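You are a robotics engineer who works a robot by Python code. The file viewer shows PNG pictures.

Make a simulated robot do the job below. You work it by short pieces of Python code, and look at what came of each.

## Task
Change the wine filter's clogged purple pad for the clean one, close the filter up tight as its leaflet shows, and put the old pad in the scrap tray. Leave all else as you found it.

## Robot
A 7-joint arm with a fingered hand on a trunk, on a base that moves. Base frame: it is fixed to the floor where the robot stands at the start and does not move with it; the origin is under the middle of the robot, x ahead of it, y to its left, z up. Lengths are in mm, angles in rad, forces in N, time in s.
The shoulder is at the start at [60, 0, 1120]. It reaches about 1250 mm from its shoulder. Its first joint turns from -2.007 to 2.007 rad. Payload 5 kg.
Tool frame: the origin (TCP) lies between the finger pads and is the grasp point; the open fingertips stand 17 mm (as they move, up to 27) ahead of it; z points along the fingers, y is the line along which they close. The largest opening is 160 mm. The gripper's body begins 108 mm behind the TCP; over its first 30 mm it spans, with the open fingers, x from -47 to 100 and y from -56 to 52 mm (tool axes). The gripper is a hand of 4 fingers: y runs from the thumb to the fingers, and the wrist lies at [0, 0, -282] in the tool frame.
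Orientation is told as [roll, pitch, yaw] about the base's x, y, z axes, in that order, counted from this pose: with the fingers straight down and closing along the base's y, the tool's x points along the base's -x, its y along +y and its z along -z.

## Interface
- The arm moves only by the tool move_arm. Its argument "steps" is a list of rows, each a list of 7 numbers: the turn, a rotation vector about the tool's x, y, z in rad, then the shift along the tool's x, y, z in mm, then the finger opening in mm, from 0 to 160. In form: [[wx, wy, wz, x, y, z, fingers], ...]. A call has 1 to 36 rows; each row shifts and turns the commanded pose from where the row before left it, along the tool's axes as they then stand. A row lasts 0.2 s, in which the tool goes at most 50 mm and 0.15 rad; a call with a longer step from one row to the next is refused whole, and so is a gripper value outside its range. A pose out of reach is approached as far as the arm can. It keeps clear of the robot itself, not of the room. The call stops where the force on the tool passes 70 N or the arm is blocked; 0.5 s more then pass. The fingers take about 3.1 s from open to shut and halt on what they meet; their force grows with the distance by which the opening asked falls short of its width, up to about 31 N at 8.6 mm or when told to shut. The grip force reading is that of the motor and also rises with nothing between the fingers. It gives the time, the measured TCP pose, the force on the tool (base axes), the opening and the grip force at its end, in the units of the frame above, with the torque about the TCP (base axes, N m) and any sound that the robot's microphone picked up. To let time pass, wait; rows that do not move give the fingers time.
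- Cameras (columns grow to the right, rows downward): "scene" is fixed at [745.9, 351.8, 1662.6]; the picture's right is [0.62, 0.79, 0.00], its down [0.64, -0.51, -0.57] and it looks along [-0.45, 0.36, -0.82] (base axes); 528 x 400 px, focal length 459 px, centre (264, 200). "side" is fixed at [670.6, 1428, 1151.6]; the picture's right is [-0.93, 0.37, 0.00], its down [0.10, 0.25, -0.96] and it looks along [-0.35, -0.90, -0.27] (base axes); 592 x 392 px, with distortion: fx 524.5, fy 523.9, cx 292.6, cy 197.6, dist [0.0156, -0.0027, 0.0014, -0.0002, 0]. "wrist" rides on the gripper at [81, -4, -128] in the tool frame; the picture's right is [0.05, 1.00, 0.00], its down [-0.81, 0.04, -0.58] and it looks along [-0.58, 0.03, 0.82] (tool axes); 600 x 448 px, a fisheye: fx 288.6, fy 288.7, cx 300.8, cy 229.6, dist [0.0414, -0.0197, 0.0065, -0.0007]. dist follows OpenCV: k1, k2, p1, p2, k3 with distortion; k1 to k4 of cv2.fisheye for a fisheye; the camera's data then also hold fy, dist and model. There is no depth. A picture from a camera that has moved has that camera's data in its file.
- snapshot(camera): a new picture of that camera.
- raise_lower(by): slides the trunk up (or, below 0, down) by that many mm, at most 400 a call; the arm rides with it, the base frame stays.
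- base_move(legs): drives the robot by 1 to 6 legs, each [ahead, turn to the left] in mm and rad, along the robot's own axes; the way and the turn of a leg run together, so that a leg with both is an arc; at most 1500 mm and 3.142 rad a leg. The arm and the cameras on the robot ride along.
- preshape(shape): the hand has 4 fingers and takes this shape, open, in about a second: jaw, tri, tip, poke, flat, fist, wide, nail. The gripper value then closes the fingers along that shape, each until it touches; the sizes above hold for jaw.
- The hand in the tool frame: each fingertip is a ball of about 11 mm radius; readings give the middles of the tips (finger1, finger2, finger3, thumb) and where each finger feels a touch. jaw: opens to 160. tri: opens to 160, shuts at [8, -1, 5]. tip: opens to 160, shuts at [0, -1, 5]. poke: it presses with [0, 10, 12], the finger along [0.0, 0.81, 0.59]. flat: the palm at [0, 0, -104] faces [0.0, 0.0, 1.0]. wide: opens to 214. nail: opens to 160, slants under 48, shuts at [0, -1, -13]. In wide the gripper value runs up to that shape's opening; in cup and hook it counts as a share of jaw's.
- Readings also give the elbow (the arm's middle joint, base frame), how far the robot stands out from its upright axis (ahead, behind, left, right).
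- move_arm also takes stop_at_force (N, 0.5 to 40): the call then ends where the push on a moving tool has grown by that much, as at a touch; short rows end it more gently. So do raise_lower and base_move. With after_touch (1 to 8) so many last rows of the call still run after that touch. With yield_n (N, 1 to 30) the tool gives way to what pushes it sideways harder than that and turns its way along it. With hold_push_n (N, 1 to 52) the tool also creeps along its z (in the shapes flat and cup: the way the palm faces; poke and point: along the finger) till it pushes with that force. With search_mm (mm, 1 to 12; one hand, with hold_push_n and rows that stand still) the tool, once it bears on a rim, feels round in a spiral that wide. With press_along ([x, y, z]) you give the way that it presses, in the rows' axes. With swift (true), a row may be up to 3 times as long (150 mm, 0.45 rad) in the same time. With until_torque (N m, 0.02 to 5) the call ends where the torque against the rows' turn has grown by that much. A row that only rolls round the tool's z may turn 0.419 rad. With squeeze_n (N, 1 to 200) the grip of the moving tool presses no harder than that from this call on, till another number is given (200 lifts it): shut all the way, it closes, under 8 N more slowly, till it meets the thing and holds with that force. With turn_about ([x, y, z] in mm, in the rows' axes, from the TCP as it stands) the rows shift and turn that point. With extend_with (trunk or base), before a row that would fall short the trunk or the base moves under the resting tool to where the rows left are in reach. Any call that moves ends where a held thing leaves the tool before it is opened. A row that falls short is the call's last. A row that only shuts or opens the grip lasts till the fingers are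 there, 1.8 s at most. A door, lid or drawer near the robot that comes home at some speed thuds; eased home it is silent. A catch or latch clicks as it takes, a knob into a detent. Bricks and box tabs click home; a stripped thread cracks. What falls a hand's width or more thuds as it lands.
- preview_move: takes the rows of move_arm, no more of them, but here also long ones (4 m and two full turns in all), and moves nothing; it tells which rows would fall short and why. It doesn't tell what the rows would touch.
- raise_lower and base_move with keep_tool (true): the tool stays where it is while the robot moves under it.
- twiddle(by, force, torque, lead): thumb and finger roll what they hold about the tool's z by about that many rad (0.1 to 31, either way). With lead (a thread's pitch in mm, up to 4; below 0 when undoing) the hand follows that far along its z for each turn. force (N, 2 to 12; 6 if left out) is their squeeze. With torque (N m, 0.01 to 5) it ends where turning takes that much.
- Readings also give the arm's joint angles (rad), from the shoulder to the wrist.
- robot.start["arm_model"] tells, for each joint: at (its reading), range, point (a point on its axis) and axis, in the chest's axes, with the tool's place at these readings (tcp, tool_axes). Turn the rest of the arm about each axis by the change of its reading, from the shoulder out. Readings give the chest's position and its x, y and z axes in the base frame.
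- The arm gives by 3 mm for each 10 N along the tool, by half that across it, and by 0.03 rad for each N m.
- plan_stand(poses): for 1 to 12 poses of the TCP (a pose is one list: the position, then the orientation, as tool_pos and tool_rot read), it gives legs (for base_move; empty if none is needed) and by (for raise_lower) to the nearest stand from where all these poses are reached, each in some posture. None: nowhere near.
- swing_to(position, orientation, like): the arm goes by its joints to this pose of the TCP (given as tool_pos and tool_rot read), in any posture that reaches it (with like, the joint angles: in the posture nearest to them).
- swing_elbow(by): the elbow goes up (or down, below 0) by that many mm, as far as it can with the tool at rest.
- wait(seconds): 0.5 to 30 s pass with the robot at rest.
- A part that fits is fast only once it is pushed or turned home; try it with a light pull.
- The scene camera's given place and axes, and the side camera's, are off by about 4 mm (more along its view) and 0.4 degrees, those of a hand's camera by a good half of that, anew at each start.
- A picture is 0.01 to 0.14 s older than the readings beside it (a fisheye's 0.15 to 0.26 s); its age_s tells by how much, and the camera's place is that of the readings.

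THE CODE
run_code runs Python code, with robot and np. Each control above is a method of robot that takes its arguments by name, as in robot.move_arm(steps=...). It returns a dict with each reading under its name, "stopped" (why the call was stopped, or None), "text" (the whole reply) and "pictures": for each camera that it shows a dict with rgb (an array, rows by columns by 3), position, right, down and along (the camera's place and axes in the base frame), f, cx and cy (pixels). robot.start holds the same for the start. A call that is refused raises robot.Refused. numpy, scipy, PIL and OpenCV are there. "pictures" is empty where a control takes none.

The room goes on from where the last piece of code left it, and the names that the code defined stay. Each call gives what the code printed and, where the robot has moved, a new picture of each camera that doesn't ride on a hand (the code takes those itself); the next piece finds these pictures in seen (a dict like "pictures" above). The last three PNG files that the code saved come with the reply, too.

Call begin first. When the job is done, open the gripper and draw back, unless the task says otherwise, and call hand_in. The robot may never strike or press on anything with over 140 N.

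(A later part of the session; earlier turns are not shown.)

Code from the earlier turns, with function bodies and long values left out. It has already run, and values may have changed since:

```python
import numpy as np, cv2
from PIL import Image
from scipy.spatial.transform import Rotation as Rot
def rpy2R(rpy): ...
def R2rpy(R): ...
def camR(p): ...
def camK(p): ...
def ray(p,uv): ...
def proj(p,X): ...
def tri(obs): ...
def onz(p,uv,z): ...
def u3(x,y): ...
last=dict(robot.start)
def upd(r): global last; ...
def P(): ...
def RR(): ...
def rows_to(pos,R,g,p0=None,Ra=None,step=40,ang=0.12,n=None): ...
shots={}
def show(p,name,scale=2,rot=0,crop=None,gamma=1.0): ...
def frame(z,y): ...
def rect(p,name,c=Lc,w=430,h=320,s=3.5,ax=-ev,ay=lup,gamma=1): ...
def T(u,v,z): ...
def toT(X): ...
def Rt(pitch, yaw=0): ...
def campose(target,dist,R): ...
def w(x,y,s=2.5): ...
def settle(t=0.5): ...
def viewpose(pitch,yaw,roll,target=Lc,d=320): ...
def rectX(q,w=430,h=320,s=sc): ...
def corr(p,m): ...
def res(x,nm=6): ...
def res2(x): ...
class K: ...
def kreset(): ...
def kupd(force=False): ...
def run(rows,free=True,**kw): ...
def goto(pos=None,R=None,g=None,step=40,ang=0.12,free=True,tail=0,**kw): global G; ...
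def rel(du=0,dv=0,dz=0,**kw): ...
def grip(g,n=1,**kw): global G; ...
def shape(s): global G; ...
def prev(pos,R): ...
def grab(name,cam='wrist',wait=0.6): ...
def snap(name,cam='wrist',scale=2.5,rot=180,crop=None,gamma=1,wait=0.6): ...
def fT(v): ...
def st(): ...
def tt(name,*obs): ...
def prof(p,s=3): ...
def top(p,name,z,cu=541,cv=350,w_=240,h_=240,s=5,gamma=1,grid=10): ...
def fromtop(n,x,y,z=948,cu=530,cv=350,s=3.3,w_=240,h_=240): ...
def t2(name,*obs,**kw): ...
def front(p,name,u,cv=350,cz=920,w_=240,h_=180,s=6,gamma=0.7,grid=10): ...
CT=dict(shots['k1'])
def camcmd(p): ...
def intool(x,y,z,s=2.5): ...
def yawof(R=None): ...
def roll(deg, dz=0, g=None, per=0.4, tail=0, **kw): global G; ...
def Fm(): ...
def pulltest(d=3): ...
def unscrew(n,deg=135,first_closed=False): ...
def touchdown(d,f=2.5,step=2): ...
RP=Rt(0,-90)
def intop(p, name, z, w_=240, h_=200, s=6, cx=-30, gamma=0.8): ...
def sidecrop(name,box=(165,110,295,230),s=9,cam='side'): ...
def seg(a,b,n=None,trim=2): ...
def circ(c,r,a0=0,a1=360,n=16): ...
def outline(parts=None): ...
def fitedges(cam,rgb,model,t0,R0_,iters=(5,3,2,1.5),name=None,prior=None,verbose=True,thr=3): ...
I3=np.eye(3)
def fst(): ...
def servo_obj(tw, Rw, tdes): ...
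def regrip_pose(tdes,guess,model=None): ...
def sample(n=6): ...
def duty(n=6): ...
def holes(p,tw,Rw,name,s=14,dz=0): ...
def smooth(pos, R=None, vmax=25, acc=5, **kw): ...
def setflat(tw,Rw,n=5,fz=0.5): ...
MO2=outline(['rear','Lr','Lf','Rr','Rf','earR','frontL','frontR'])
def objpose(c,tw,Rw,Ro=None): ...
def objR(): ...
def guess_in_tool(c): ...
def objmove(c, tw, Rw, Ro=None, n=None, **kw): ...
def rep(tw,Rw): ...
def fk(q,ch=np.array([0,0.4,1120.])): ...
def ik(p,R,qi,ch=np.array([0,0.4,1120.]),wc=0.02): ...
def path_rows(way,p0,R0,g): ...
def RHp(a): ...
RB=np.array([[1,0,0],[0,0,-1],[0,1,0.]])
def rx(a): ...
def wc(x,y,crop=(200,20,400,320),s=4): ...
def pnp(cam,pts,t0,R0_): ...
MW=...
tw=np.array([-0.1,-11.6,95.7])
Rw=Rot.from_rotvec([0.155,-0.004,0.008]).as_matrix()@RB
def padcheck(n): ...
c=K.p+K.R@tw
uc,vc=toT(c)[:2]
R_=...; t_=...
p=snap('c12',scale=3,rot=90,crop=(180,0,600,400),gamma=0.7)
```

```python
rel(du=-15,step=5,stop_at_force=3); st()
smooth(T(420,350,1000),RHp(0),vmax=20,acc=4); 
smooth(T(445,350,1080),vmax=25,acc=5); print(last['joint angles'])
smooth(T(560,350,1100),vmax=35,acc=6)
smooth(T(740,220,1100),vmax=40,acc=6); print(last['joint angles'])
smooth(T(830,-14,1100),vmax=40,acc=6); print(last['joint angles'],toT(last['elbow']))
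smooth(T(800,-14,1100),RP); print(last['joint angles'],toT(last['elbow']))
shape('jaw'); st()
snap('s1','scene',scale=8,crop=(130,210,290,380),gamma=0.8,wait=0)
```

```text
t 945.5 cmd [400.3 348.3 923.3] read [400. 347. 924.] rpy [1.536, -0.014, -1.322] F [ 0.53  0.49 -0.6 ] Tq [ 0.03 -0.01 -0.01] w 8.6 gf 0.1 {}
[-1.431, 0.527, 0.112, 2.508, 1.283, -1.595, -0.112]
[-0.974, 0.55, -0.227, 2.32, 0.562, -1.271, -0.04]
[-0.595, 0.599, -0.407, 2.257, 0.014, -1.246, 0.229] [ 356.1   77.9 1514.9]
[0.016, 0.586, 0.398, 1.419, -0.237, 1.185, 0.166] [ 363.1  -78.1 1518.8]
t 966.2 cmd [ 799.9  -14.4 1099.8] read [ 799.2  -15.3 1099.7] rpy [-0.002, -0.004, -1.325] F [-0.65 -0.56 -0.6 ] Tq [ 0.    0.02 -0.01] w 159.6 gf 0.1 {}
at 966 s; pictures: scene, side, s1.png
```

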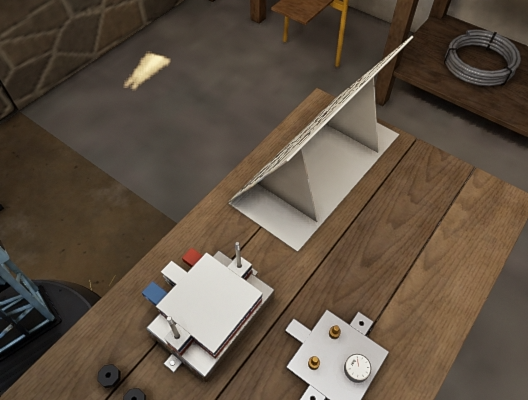

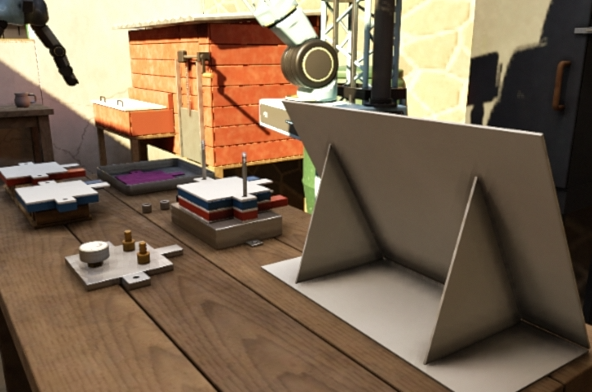

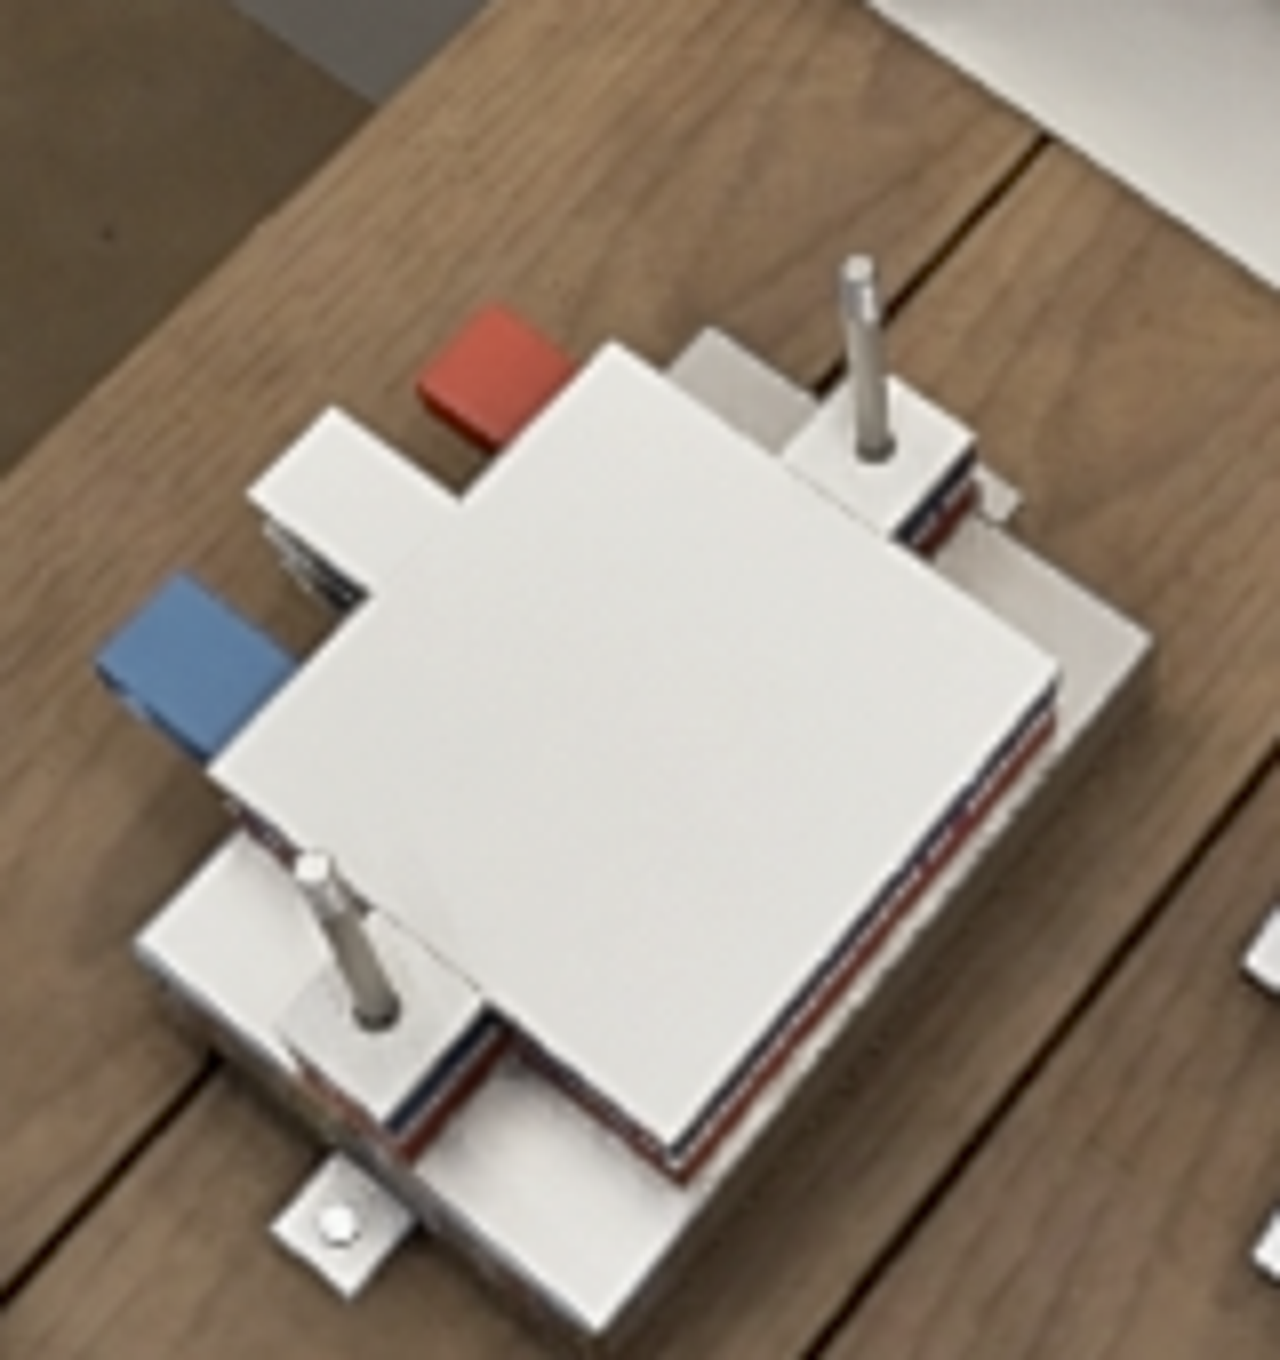

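```python
goto(g=152)
smooth(T(787,-190,940),RP,vmax=35,acc=6)
p=grab('t'); tw,Rw=fitedges(CT,p['rgb'],MO2,guess_in_tool(T(788,-162,879)),objR())
print(toT(K.p+K.R@tw))
tdes=np.array([28.5,-0.5,-3.5])
pn,Rn=servo_obj(tw,Rw,tdes); goto(pn+T(0,0,22),Rn,step=10,stop_at_force=4)
tw,Rw=regrip_pose(tdes,tdes+[0,0,22],MO2); st()
p=snap('r1',wait=0)
```

```text
fit t [28.7   3.06 59.42] rv [-0.0011  0.0022  0.0007] inl 168 / 171 med 0.1
[ 789.1 -161.6  880.7]
fit t [27.91 -1.56 18.95] rv [-0.0017  0.0021  0.0007] inl 171 / 171 med 0.1
fit t [27.55  0.84 -2.76] rv [-0.0013  0.0025  0.001 ] inl 171 / 171 med 0.1
t 975.4 cmd [ 788.6 -190.6  876.6] read [ 787.9 -188.5  875.8] rpy [-0.002, -0.004, -1.325] F [ 0.33 -0.04 -0.25] Tq [0.04 0.   0.  ] w 152.0 gf 0.2 {}
at 975 s; pictures: scene, side, r1.png
```

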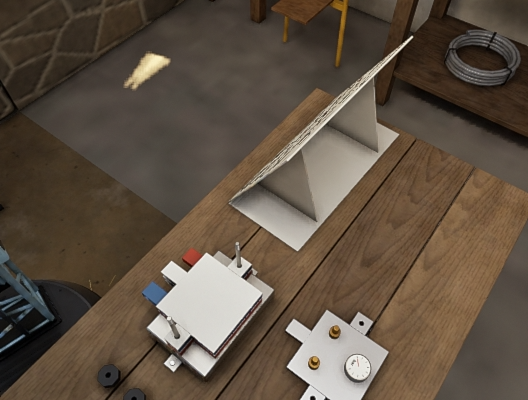

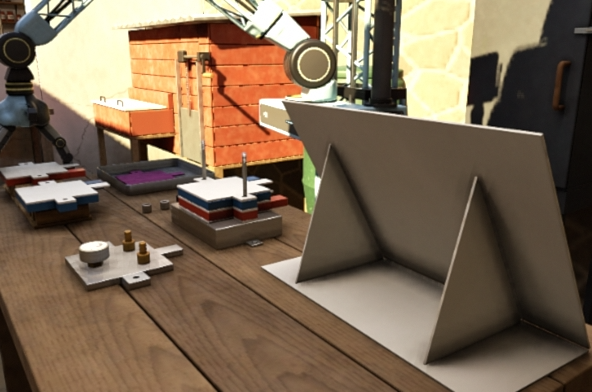

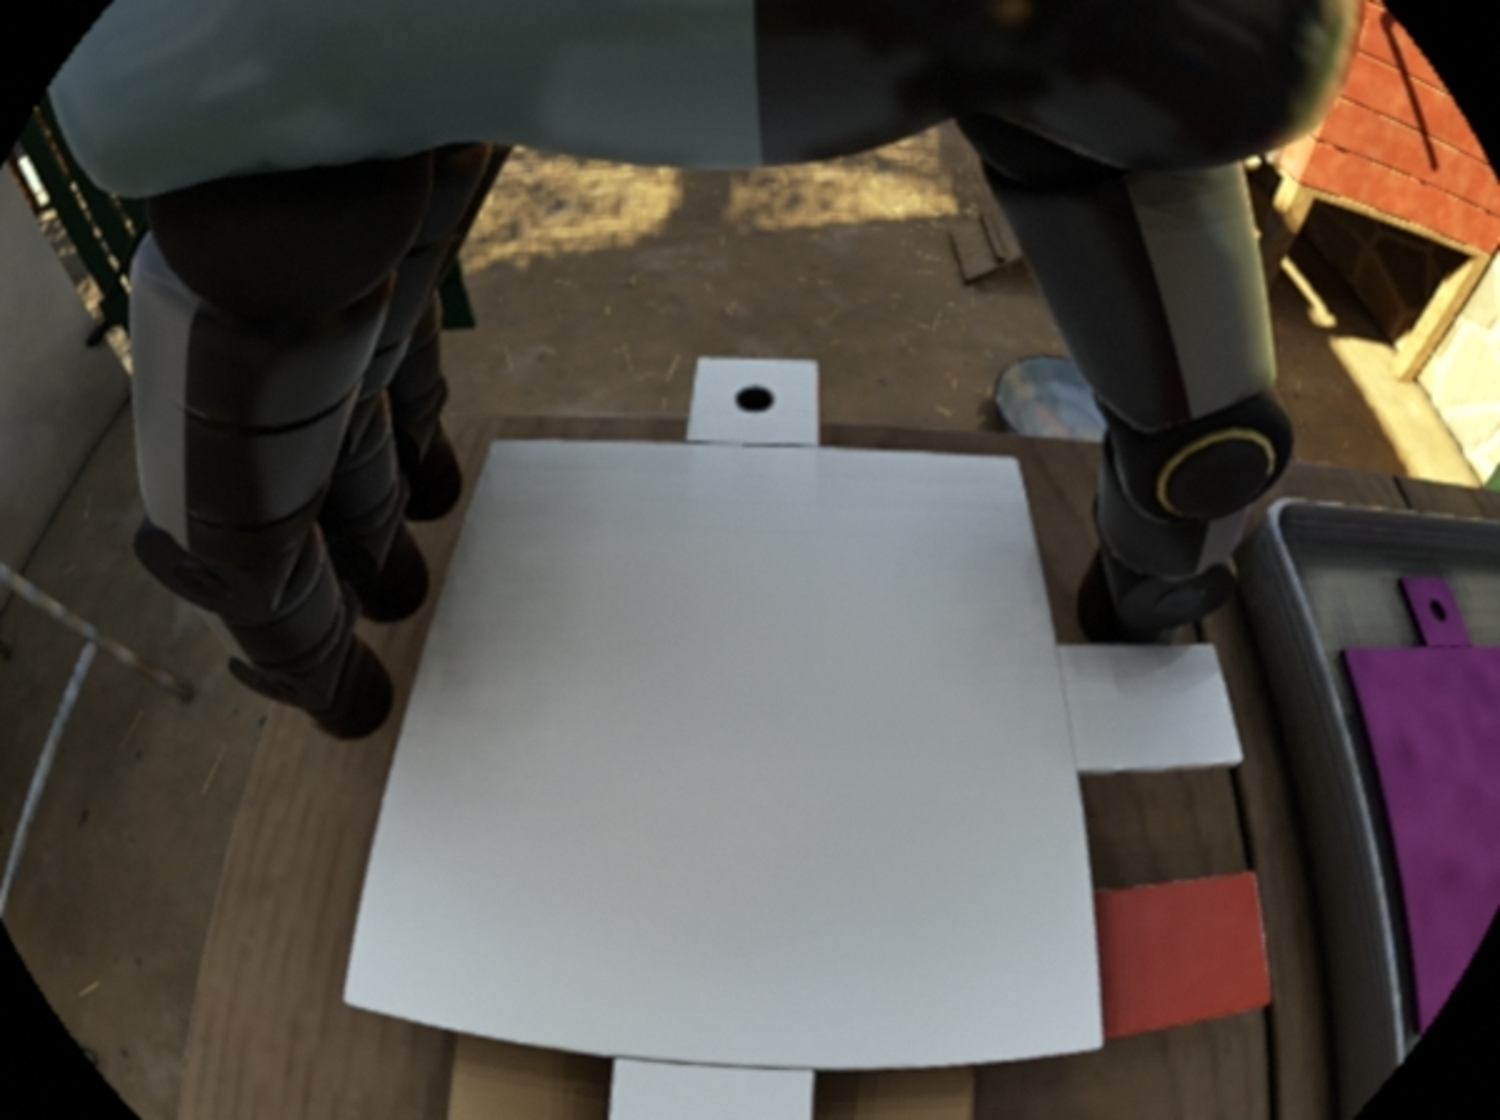

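```python
pn,Rn=servo_obj(tw,Rw,tdes); goto(pn,Rn)
grip(138); settle(0.5); grip(0,squeeze_n=15); settle(0.5); fst(); duty(4)
p=grab('t'); tw,Rw=fitedges(CT,p['rgb'],MO2,tdes,I3)
r=rel(dz=8,step=2,stop_at_force=7)
p=grab('t'); tw,Rw=fitedges(CT,p['rgb'],MO2,tw,Rw); rep(tw,Rw); duty(4)
settle(2); p=grab('t'); tw,Rw=fitedges(CT,p['rgb'],MO2,tw,Rw); rep(tw,Rw)
holes(p,tw,Rw,'h')
```

```text
cmd 0 w 126.0 gf 15.1 F [-0.12 -0.23  0.18] tips [[72.2, 7.4], [71.4, 7.0], [72.4, 7.3], [-78.1, 4.9]] touch [[63.2, 7.7], [63.5, 6.0], [64.1, 6.3], [-68.4, 2.3]]
touch [4, 4, 4, 4] Fz [-0.1, -0.3, 0.0, -0.4] w 125.8 gf 14.8 tipsum 150.1
fit t [29.19 -1.89 -3.31] rv [-0.004  -0.0004 -0.0075] inl 161 / 171 med 0.1
fit t [29.26 -1.96 -2.84] rv [-0.0063 -0.0118 -0.0074] inl 152 / 171 med 0.1
   obj [ 787.9 -162.6  886.6] [-0.0057 -0.0149 -0.0067] F [-0.24 -0.21 -2.17] Tq [-0.1   0.04  0.01] w 125.3
touch [4, 4, 4, 4] Fz [-1.8, -2.7, -2.4, -1.7] w 125.3 gf 14.6 tipsum 149.9
fit t [29.25 -1.96 -2.85] rv [-0.0063 -0.0117 -0.0074] inl 159 / 171 med 0.1
   obj [ 787.9 -162.6  886.6] [-0.0057 -0.0147 -0.0067] F [ 0.06 -0.11 -2.24] Tq [-0.09 -0.04 -0.01] w 125.3
at 987 s; pictures: scene, side, h.png
```

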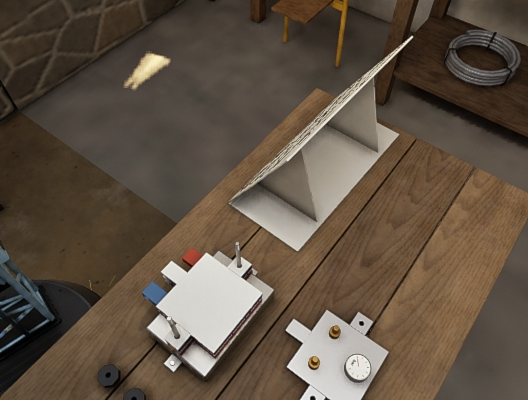

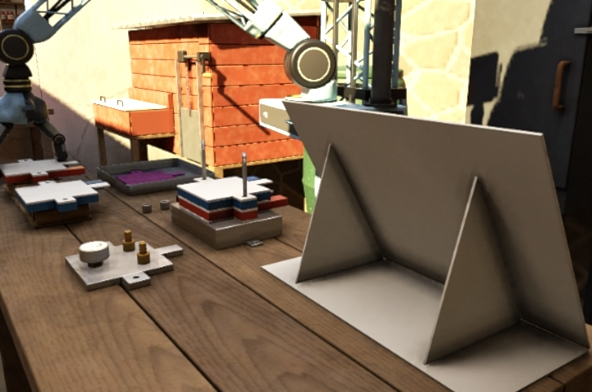

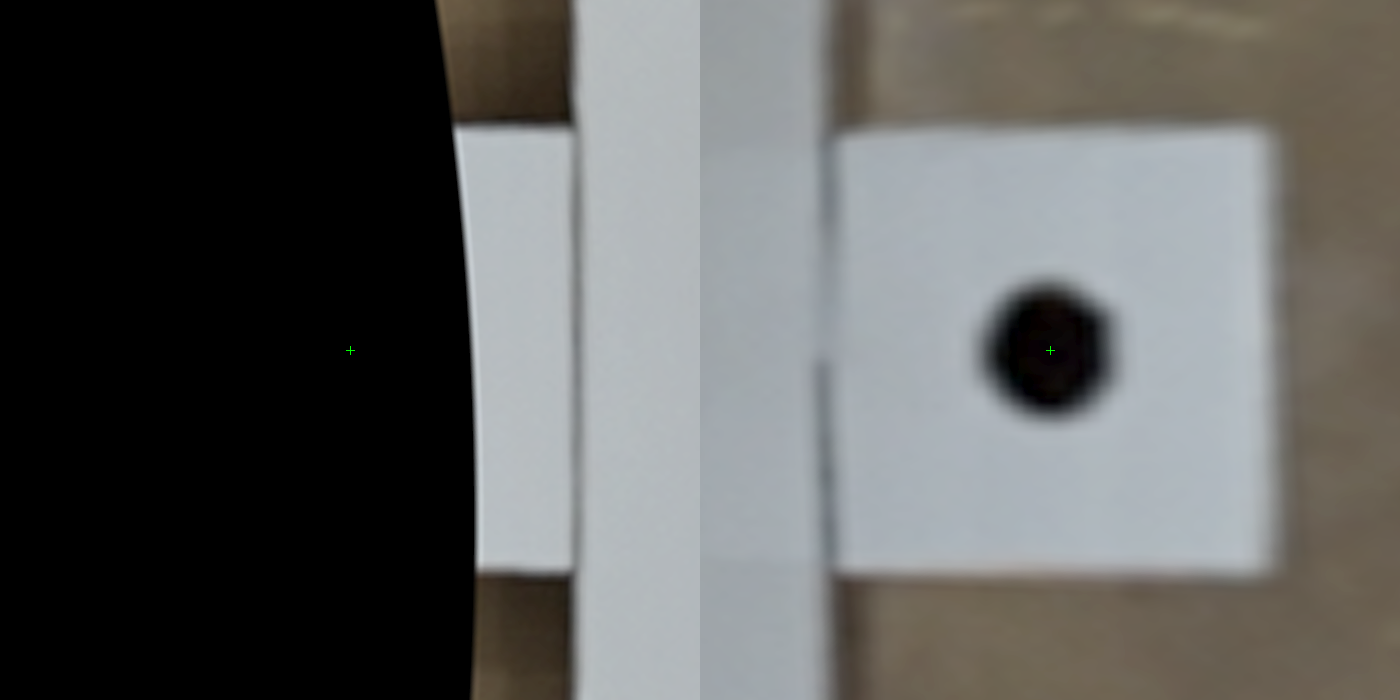

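```python
smooth(K.p+T(0,0,135),vmax=20,acc=3)
pn,Rn=objpose(T(539,350,1025),tw,Rw)
smooth(pn,Rn,vmax=30,acc=2.5)
p=grab('t'); tw,Rw=fitedges(CT,p['rgb'],MO2,tw,Rw); rep(tw,Rw)
objmove(T(539,350,1006),tw,Rw,stop_at_force=3)
p=snap('r2'); tw,Rw=fitedges(CT,p['rgb'],MO2,tw,Rw); rep(tw,Rw)
s=snap('r2s','scene',scale=8,crop=(130,200,290,380),gamma=0.8,wait=0)
sidecrop('r2d')
```

```text
fit t [29.25 -2.17 -2.85] rv [-0.0056 -0.0167 -0.0078] inl 142 / 171 med 0.12
   obj [ 539.5  350.3 1026.1] [ 0.0005 -0.0042 -0.0016] F [-0.16  0.08 -2.06] Tq [-0.07 -0.03 -0.02] w 125.1
fit t [29.23 -2.13 -2.9 ] rv [-0.0053 -0.0153 -0.0071] inl 150 / 171 med 0.19
   obj [ 538.5  350.6 1006.1] [ 0.0005 -0.0001 -0.0002] F [-0.11 -0.1  -1.93] Tq [-0.07 -0.02  0.01] w 125.1
at 1000 s; pictures: scene, side, r2.png, r2s.png, r2d.png
```

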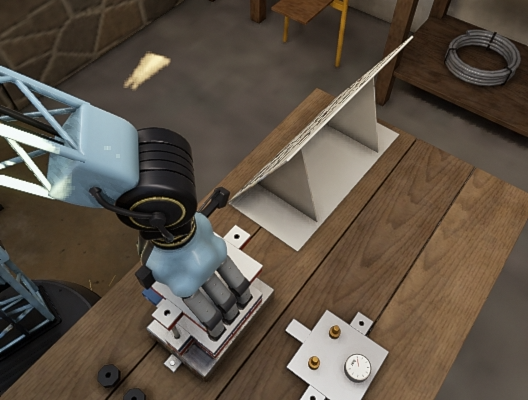

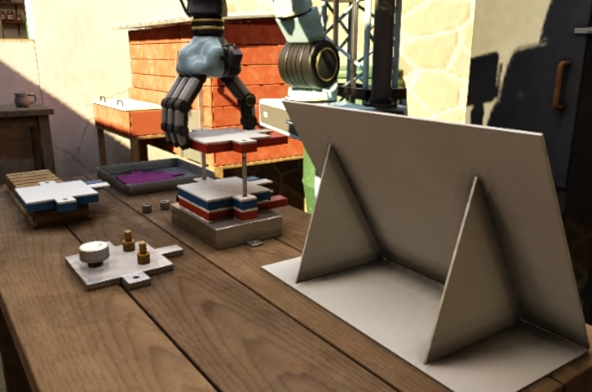

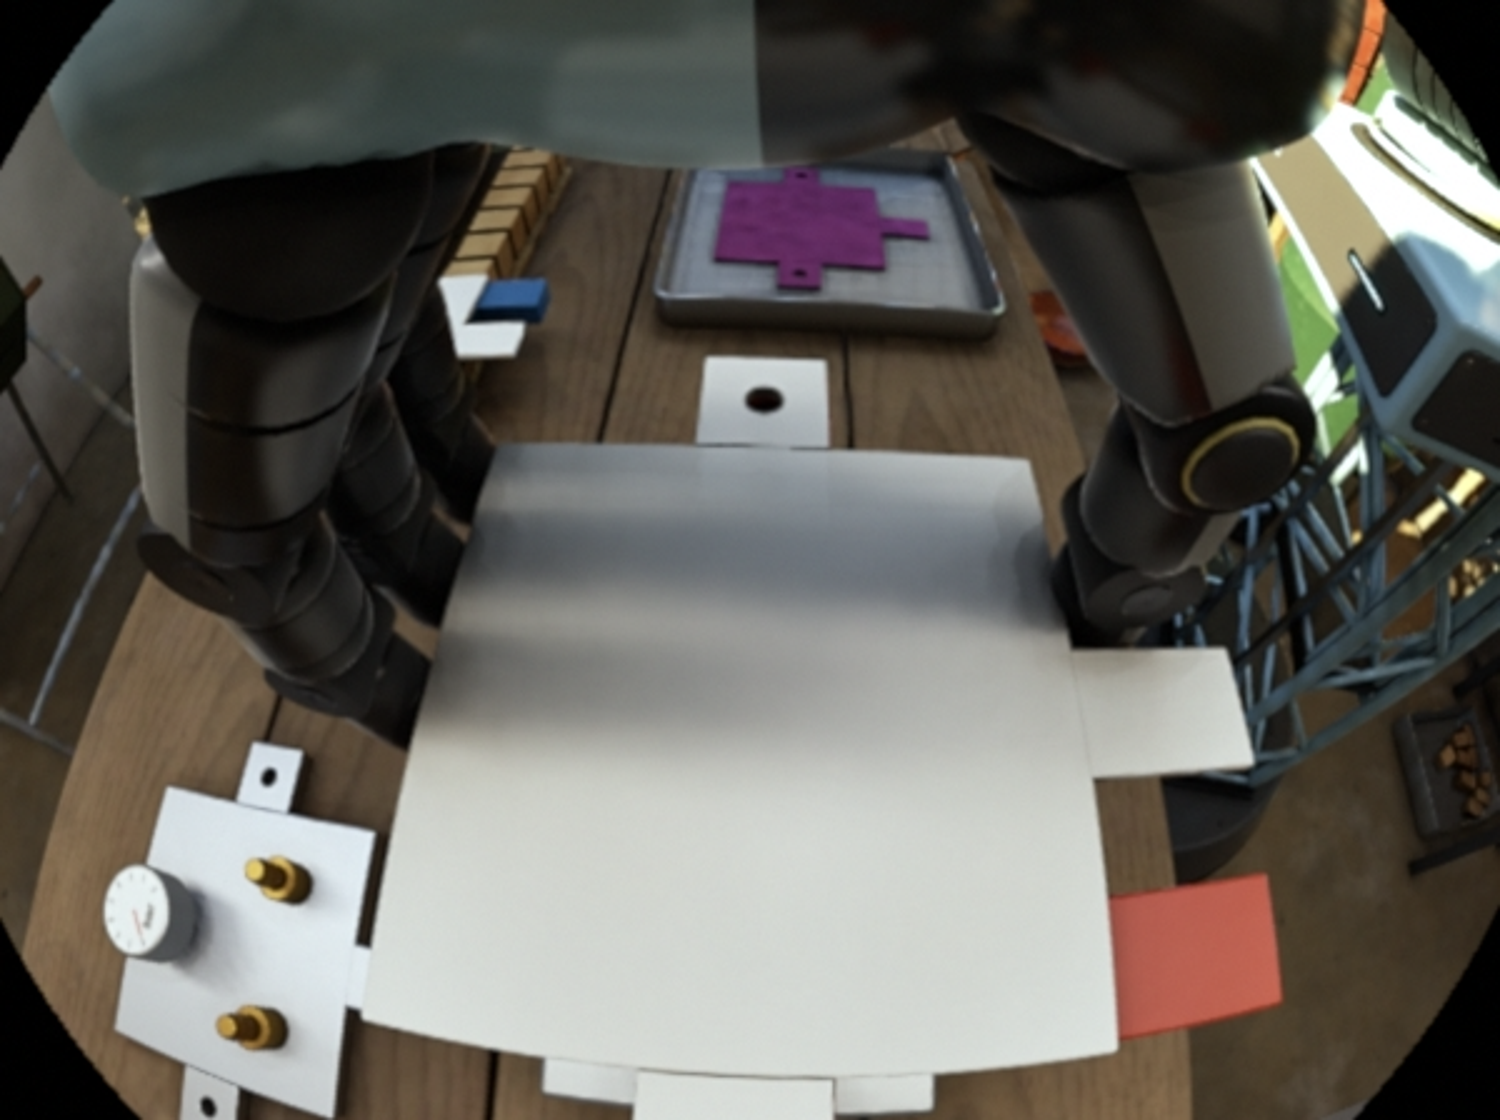

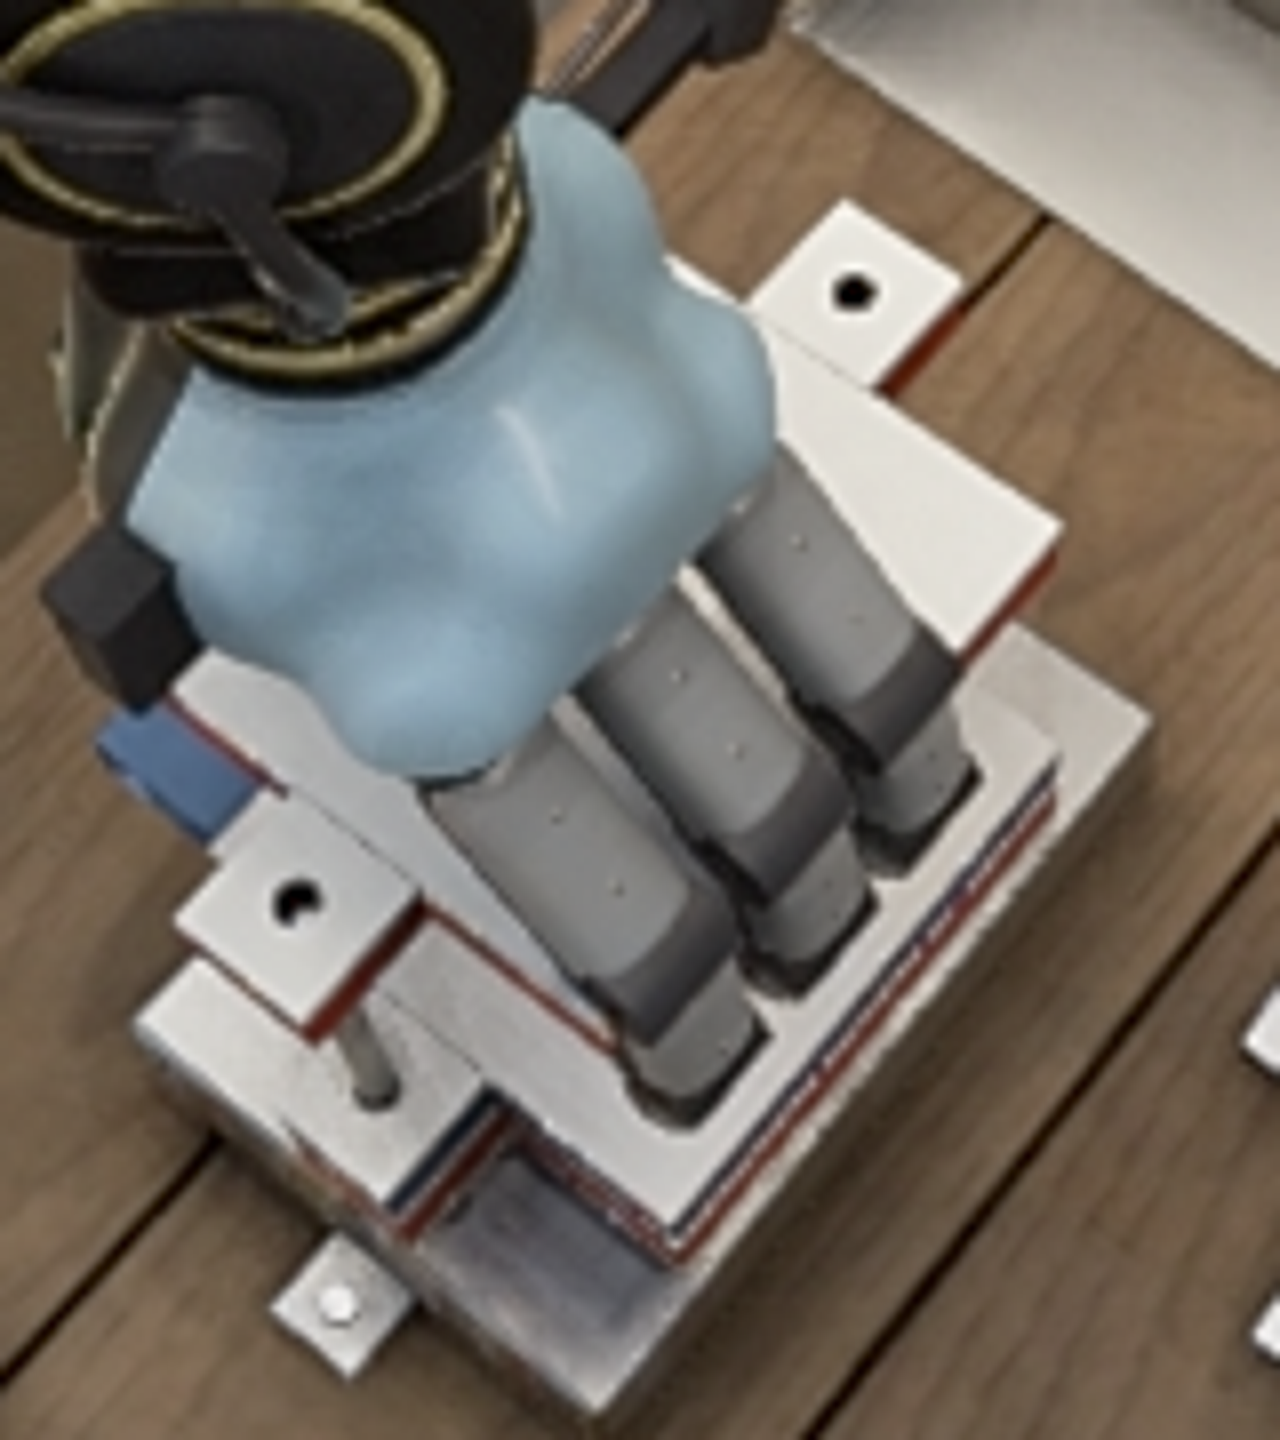

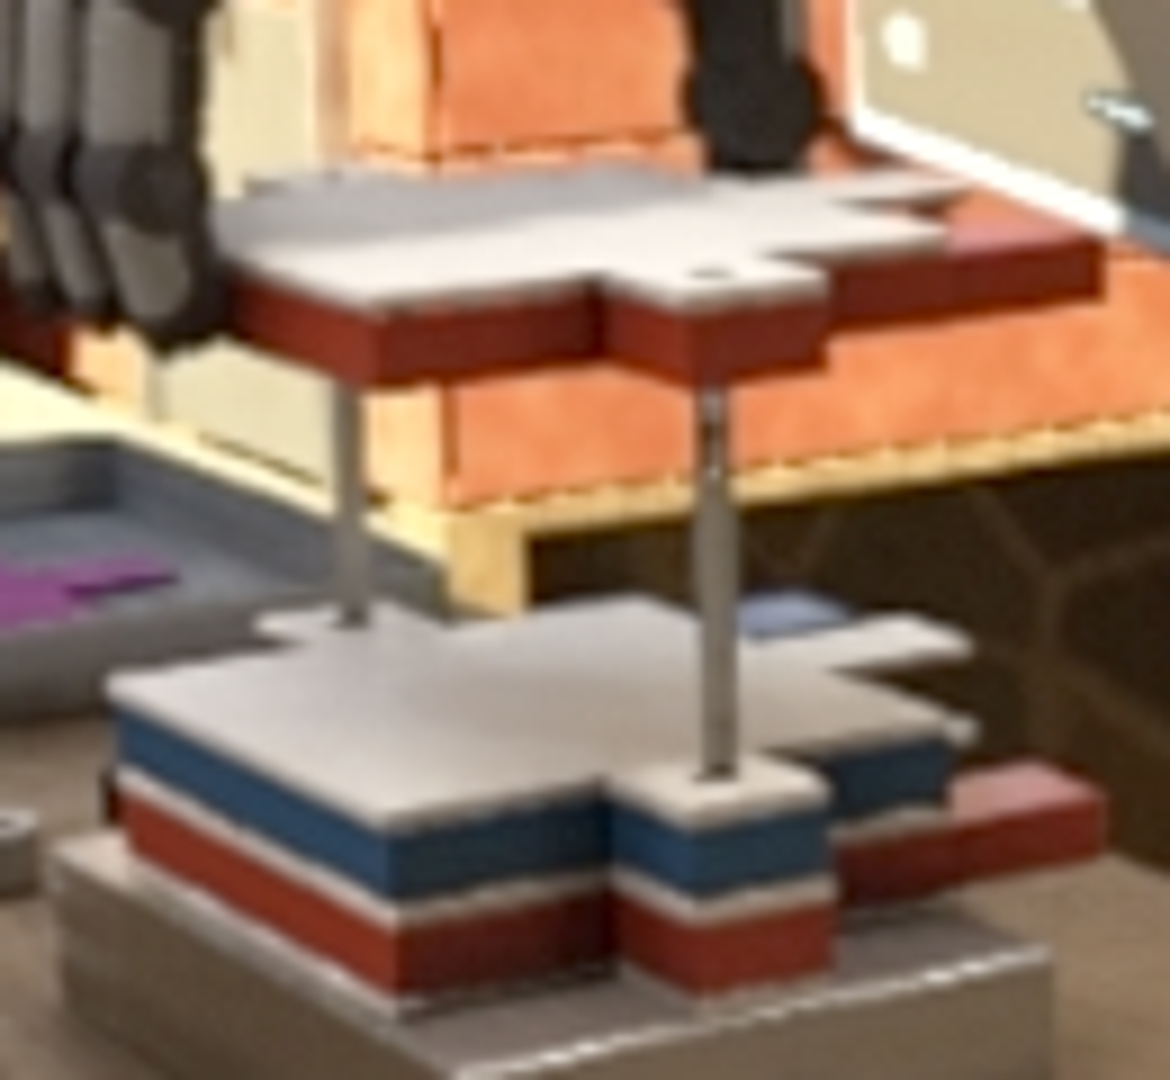

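```python
def darkc(s,uv,r=4.5):
    g=s['rgb'].astype(float).mean(2); yy,xx=np.mgrid[:g.shape[0],:g.shape[1]]; uv=np.array(uv,float)
    for i in range(3):
        d=np.hypot(xx-uv[0],yy-uv[1]); bg=np.median(g[(d>r)&(d<r+1.5)]); W=np.clip(bg*0.93-g,0,bg*0.55)*(d<=r); uv=np.array([(W*xx).sum(),(W*yy).sum()])/W.sum()
    return uv
RODPX=[(237.3+(239-250)/25,243+(249-250)/25),(169.5+(228-250)/25,318+(749-750)/25)]
def holeoff(z,name='ho',r=4.5):
    s=grab(name,'scene',wait=0); out=[];ims=[]
    for px in RODPX:
        X=onz(s,px,983); e=proj(s,X+[0,0,z-983])[0]; uv=darkc(s,e,r); d=toT(onz(s,uv,z)-X); out.append(d[:2])
        M=np.array([[1/20,0,e[0]-14],[0,1/20,e[1]-14]]); im=cv2.warpAffine(s['rgb'],M,(560,560),flags=cv2.INTER_CUBIC|cv2.WARP_INVERSE_MAP)
        for a in np.linspace(0,2*np.pi,24,endpoint=False):
            q=(proj(s,X+[5*np.cos(a),5*np.sin(a),z-983])[0]-e+14)*20; cv2.circle(im,(int(q[0]),int(q[1])),2,(0,255,0),-1)
        for a,b in((16,16),(16,-16),(-16,16),(-16,-16)):
            q=(proj(s,X+T(a,b,z-983))[0]-e+14)*20; cv2.circle(im,(int(q[0]),int(q[1])),3,(255,0,0),-1)
        ims.append(im)
    Image.fromarray(np.hstack(ims)).save(name+'.png'); print('hole - rod (u,v): left',out[0],'right',out[1]); return out
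holeoff(1006)
print([toT(onz(shots['ho'],px,983)) for px in RODPX])
```

```text
hole - rod (u,v): left [ 0.3 -0.1] right [0.4 0.8]
[array([534.5, 440. , 983. ]), array([536.1, 274.6, 983. ])]
at 1000 s; pictures: ho.png
```

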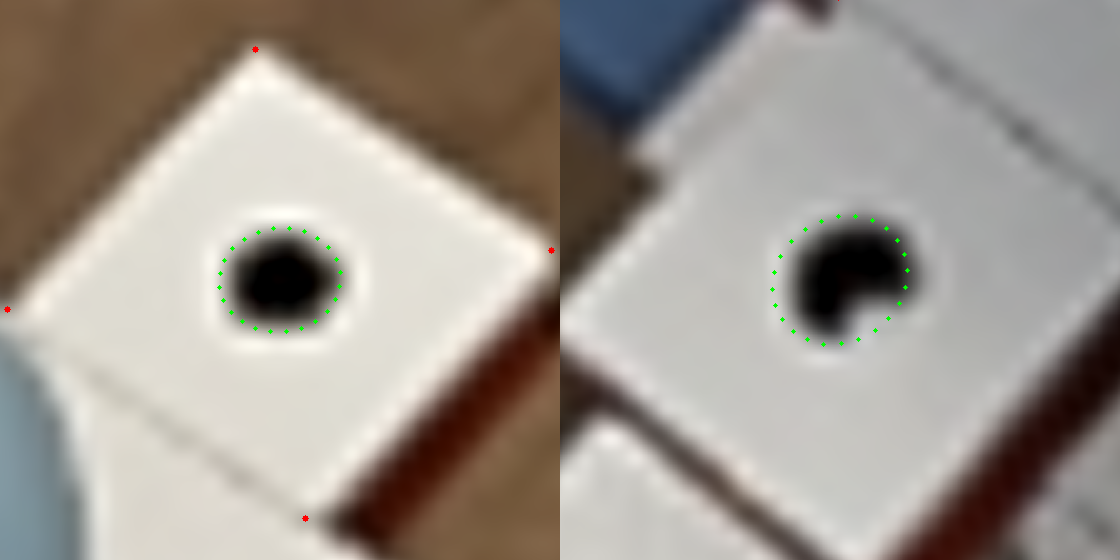

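```python
rel(du=-0.2,dv=-0.3)
cu,cv_=toT(K.p+K.R@tw)[:2]
def lower(zs,model,f=3):
    global tw,Rw
    for z in zs:
        r=objmove(T(cu,cv_,z),tw,Rw,stop_at_force=f)
        p=grab('t'); tw,Rw=fitedges(CT,p['rgb'],model,tw,Rw); rep(tw,Rw)
        if r['stopped']: break
lower([1000,994,985,975],MO2)
holeoff(toT(K.p+K.R@tw)[2]); sidecrop('r3d')
```

```text
fit t [29.25 -2.14 -2.86] rv [-0.0055 -0.0159 -0.0073] inl 146 / 171 med 0.18
   obj [ 538.8  350.4 1000.3] [ 0.     -0.0012 -0.0006] F [-0.44 -0.26 -2.22] Tq [-0.06 -0.03  0.  ] w 125.1
fit t [29.25 -2.12 -2.82] rv [-0.0053 -0.0178 -0.0075] inl 145 / 171 med 0.12
   obj [538.6 350.4 994.1] [ 0.0008 -0.0021 -0.0002] F [ 0.28 -0.03 -2.02] Tq [-0.07 -0.03 -0.04] w 125.1
STOP stopped in row 4: the force on the tool changed by as much as was asked; the commanded pose now lies on the row's line, as far along as the tool got
fit t [29.2  -1.99 -2.76] rv [-0.008  -0.022  -0.0076] inl 132 / 171 med 0.18
   obj [538.1 349.6 985.9] [-0.0061  0.003   0.0001] F [ 3.11  0.12 -2.47] Tq [-0.08 -0.06  0.01] w 125.2
hole - rod (u,v): left [-0.9 -0.2] right [0. 0.]
at 1006 s; pictures: scene, side, ho.png, r3d.png
```

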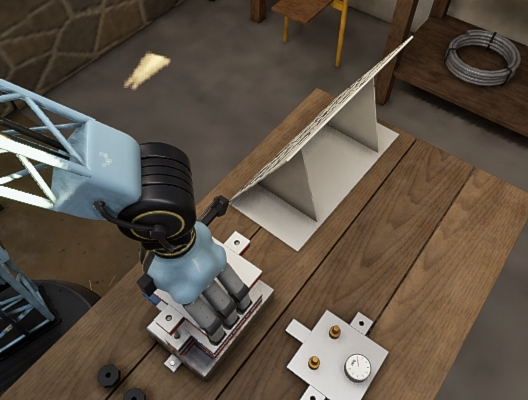

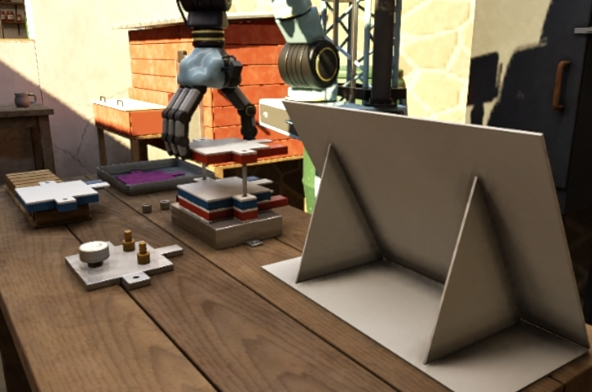

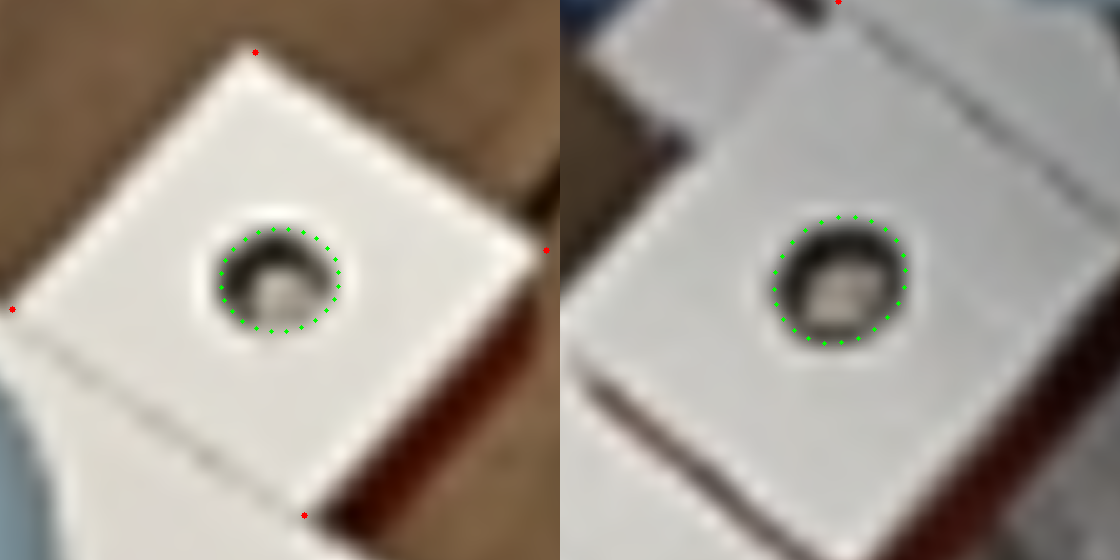

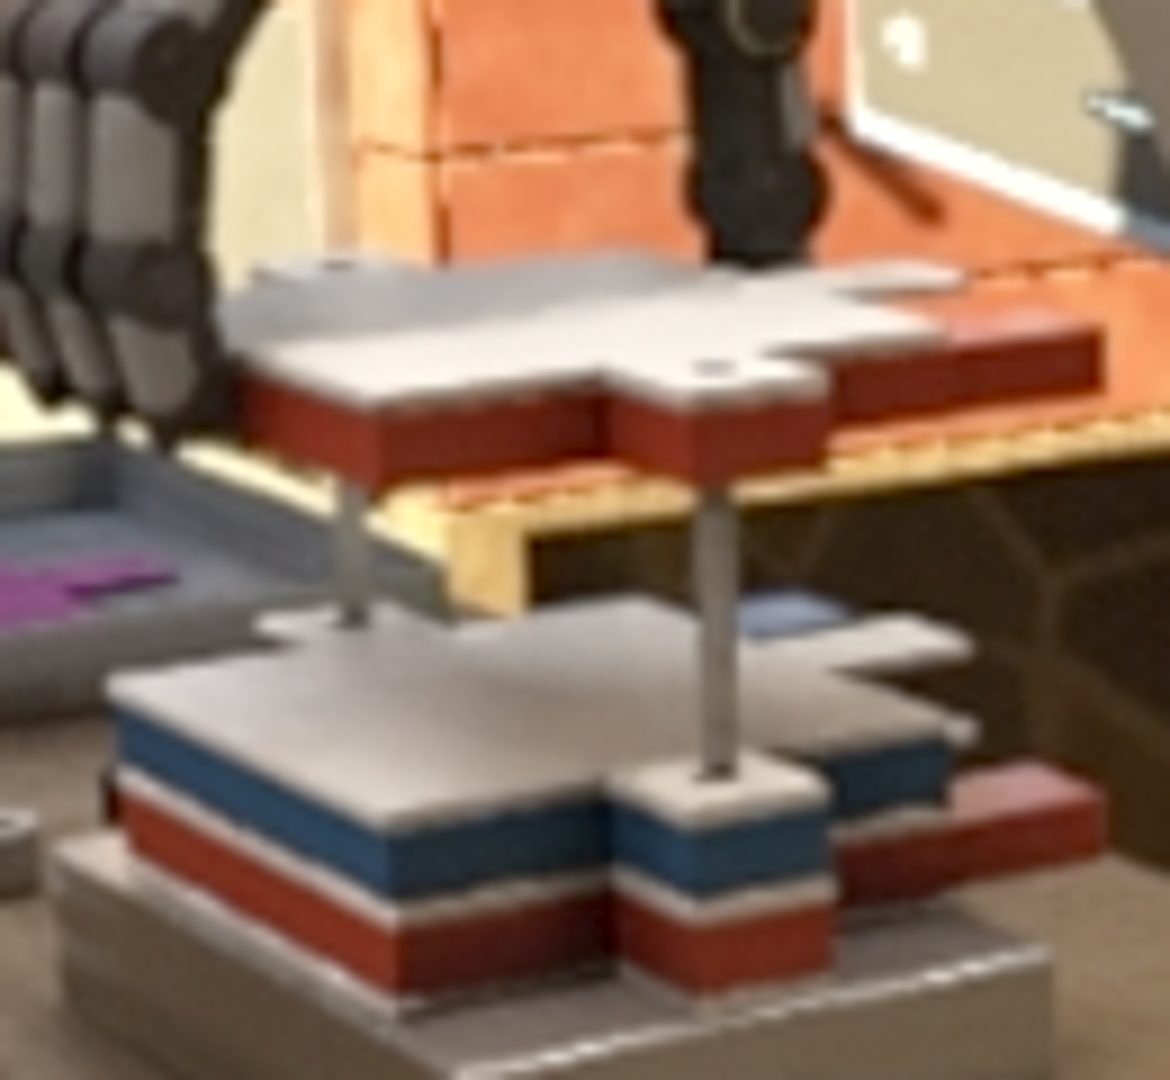

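```python
cu,cv_=539.2,350.2
objmove(T(cu,cv_,986),tw,Rw); settle(0.5); rep(tw,Rw)
lower([975,960,945,930],MO2,f=3.5)
sidecrop('r3d')
```

```text
obj [539.2 350.2 986. ] [ 0. -0.  0.] F [ 0.33  0.27 -2.21] Tq [-0.09 -0.01 -0.01] w 125.1
fit t [29.26 -2.19 -2.62] rv [-0.0083 -0.0305 -0.0081] inl 138 / 171 med 0.12
   obj [539.1 350.5 975.9] [-0.0003 -0.0116 -0.001 ] F [ 0.07 -0.1  -1.81] Tq [-0.07 -0.02 -0.01] w 124.6
fit t [29.26 -2.19 -2.51] rv [-0.0103 -0.0374 -0.0091] inl 131 / 171 med 0.14
   obj [539.2 351.  960. ] [-0.0007 -0.007   0.0016] F [ 0.16  0.   -2.12] Tq [-0.08 -0.01  0.  ] w 124.5
fit t [29.42 -2.22 -2.45] rv [-0.0102 -0.0419 -0.0104] inl 134 / 171 med 0.17
   obj [539.1 350.2 945.2] [ 0.0005 -0.0066  0.0006] F [-0.34  0.23 -1.95] Tq [-0.06 -0.    0.01] w 124.5
fit t [29.4  -2.17 -2.38] rv [-0.0106 -0.0445 -0.0107] inl 134 / 171 med 0.17
   obj [539.1 349.9 929.7] [ 0.     -0.0023 -0.0011] F [ 1.4   0.74 -2.18] Tq [-0.09 -0.04 -0.03] w 124.5
at 1016 s; pictures: scene, side, r3d.png
```

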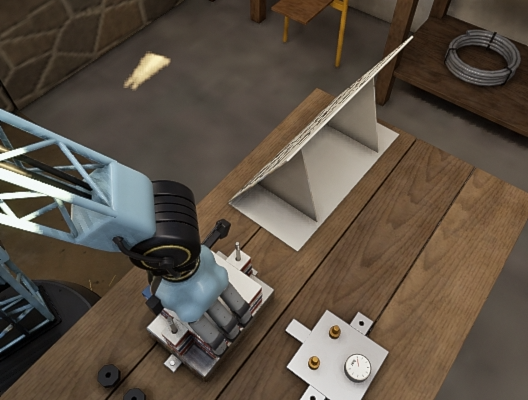

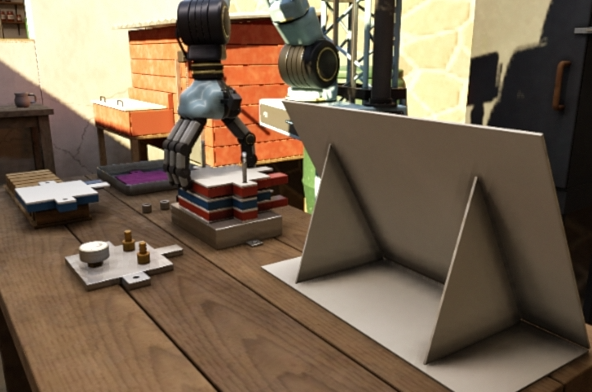

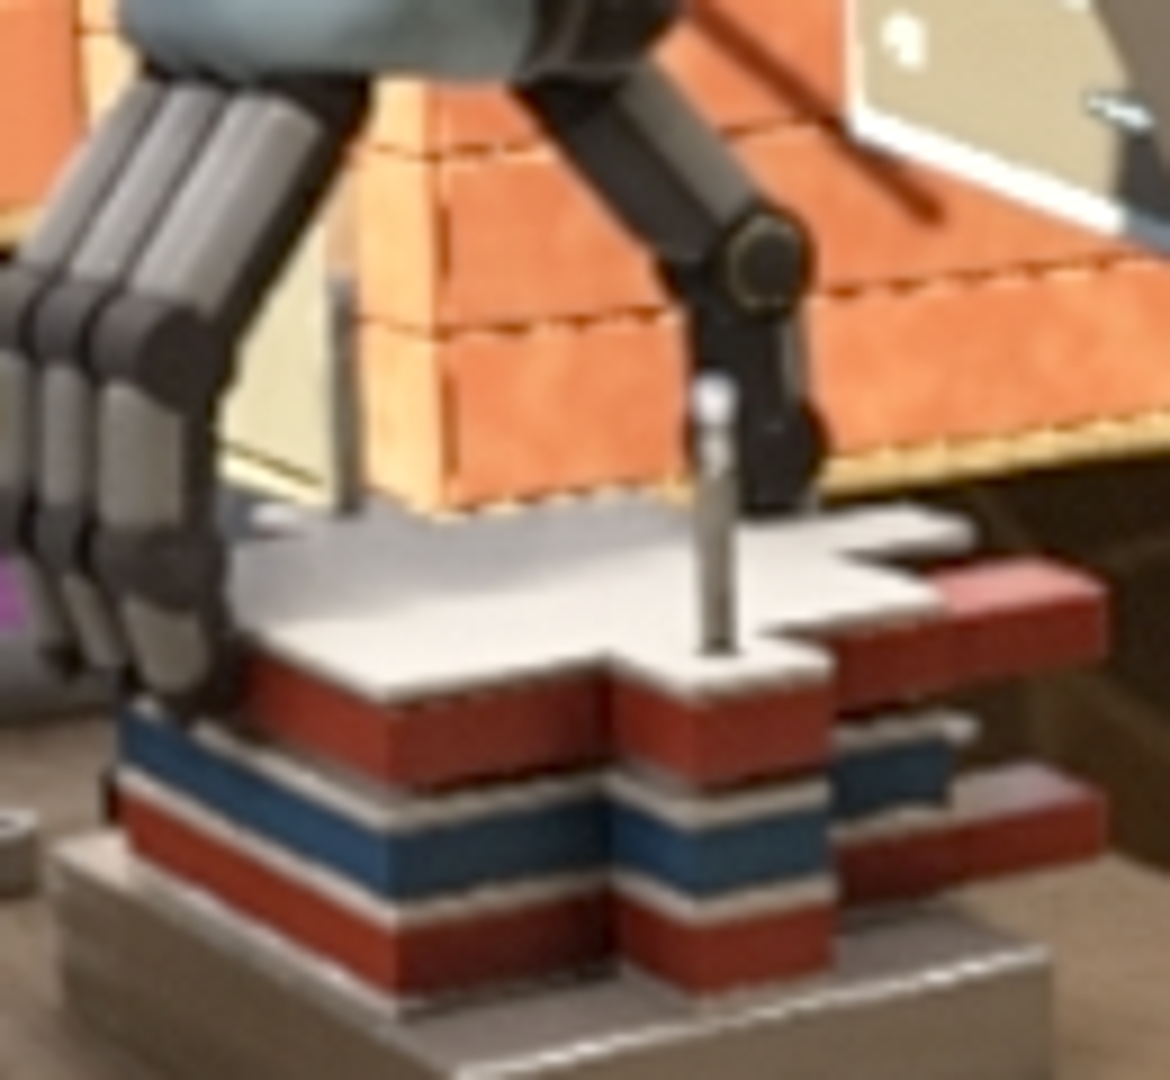

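```python
rel(du=0.6,dv=0.3)
r=rel(dz=-8,step=1,stop_at_force=3.0)
p=grab('t'); tw,Rw=fitedges(CT,p['rgb'],MO2,tw,Rw); rep(tw,Rw)
if Fm()[2]>-0.5:
    grip(140); grip(152); p=grab('t'); tw,Rw=fitedges(CT,p['rgb'],MO2,tw,Rw); rep(tw,Rw)
sidecrop('r3d')
```

```text
STOP stopped in row 8: the force on the tool changed by as much as was asked; the commanded pose now lies on the row's line, as far along as the tool got
fit t [29.38 -2.24 -2.45] rv [-0.0108 -0.0431 -0.0101] inl 135 / 171 med 0.18
   obj [539.9 351.1 925.1] [-0.0011 -0.     -0.0026] F [-0.32 -0.   -0.57] Tq [-0.07 -0.11  0.04] w 124.9
at 1018 s; pictures: scene, side, r3d.png
```

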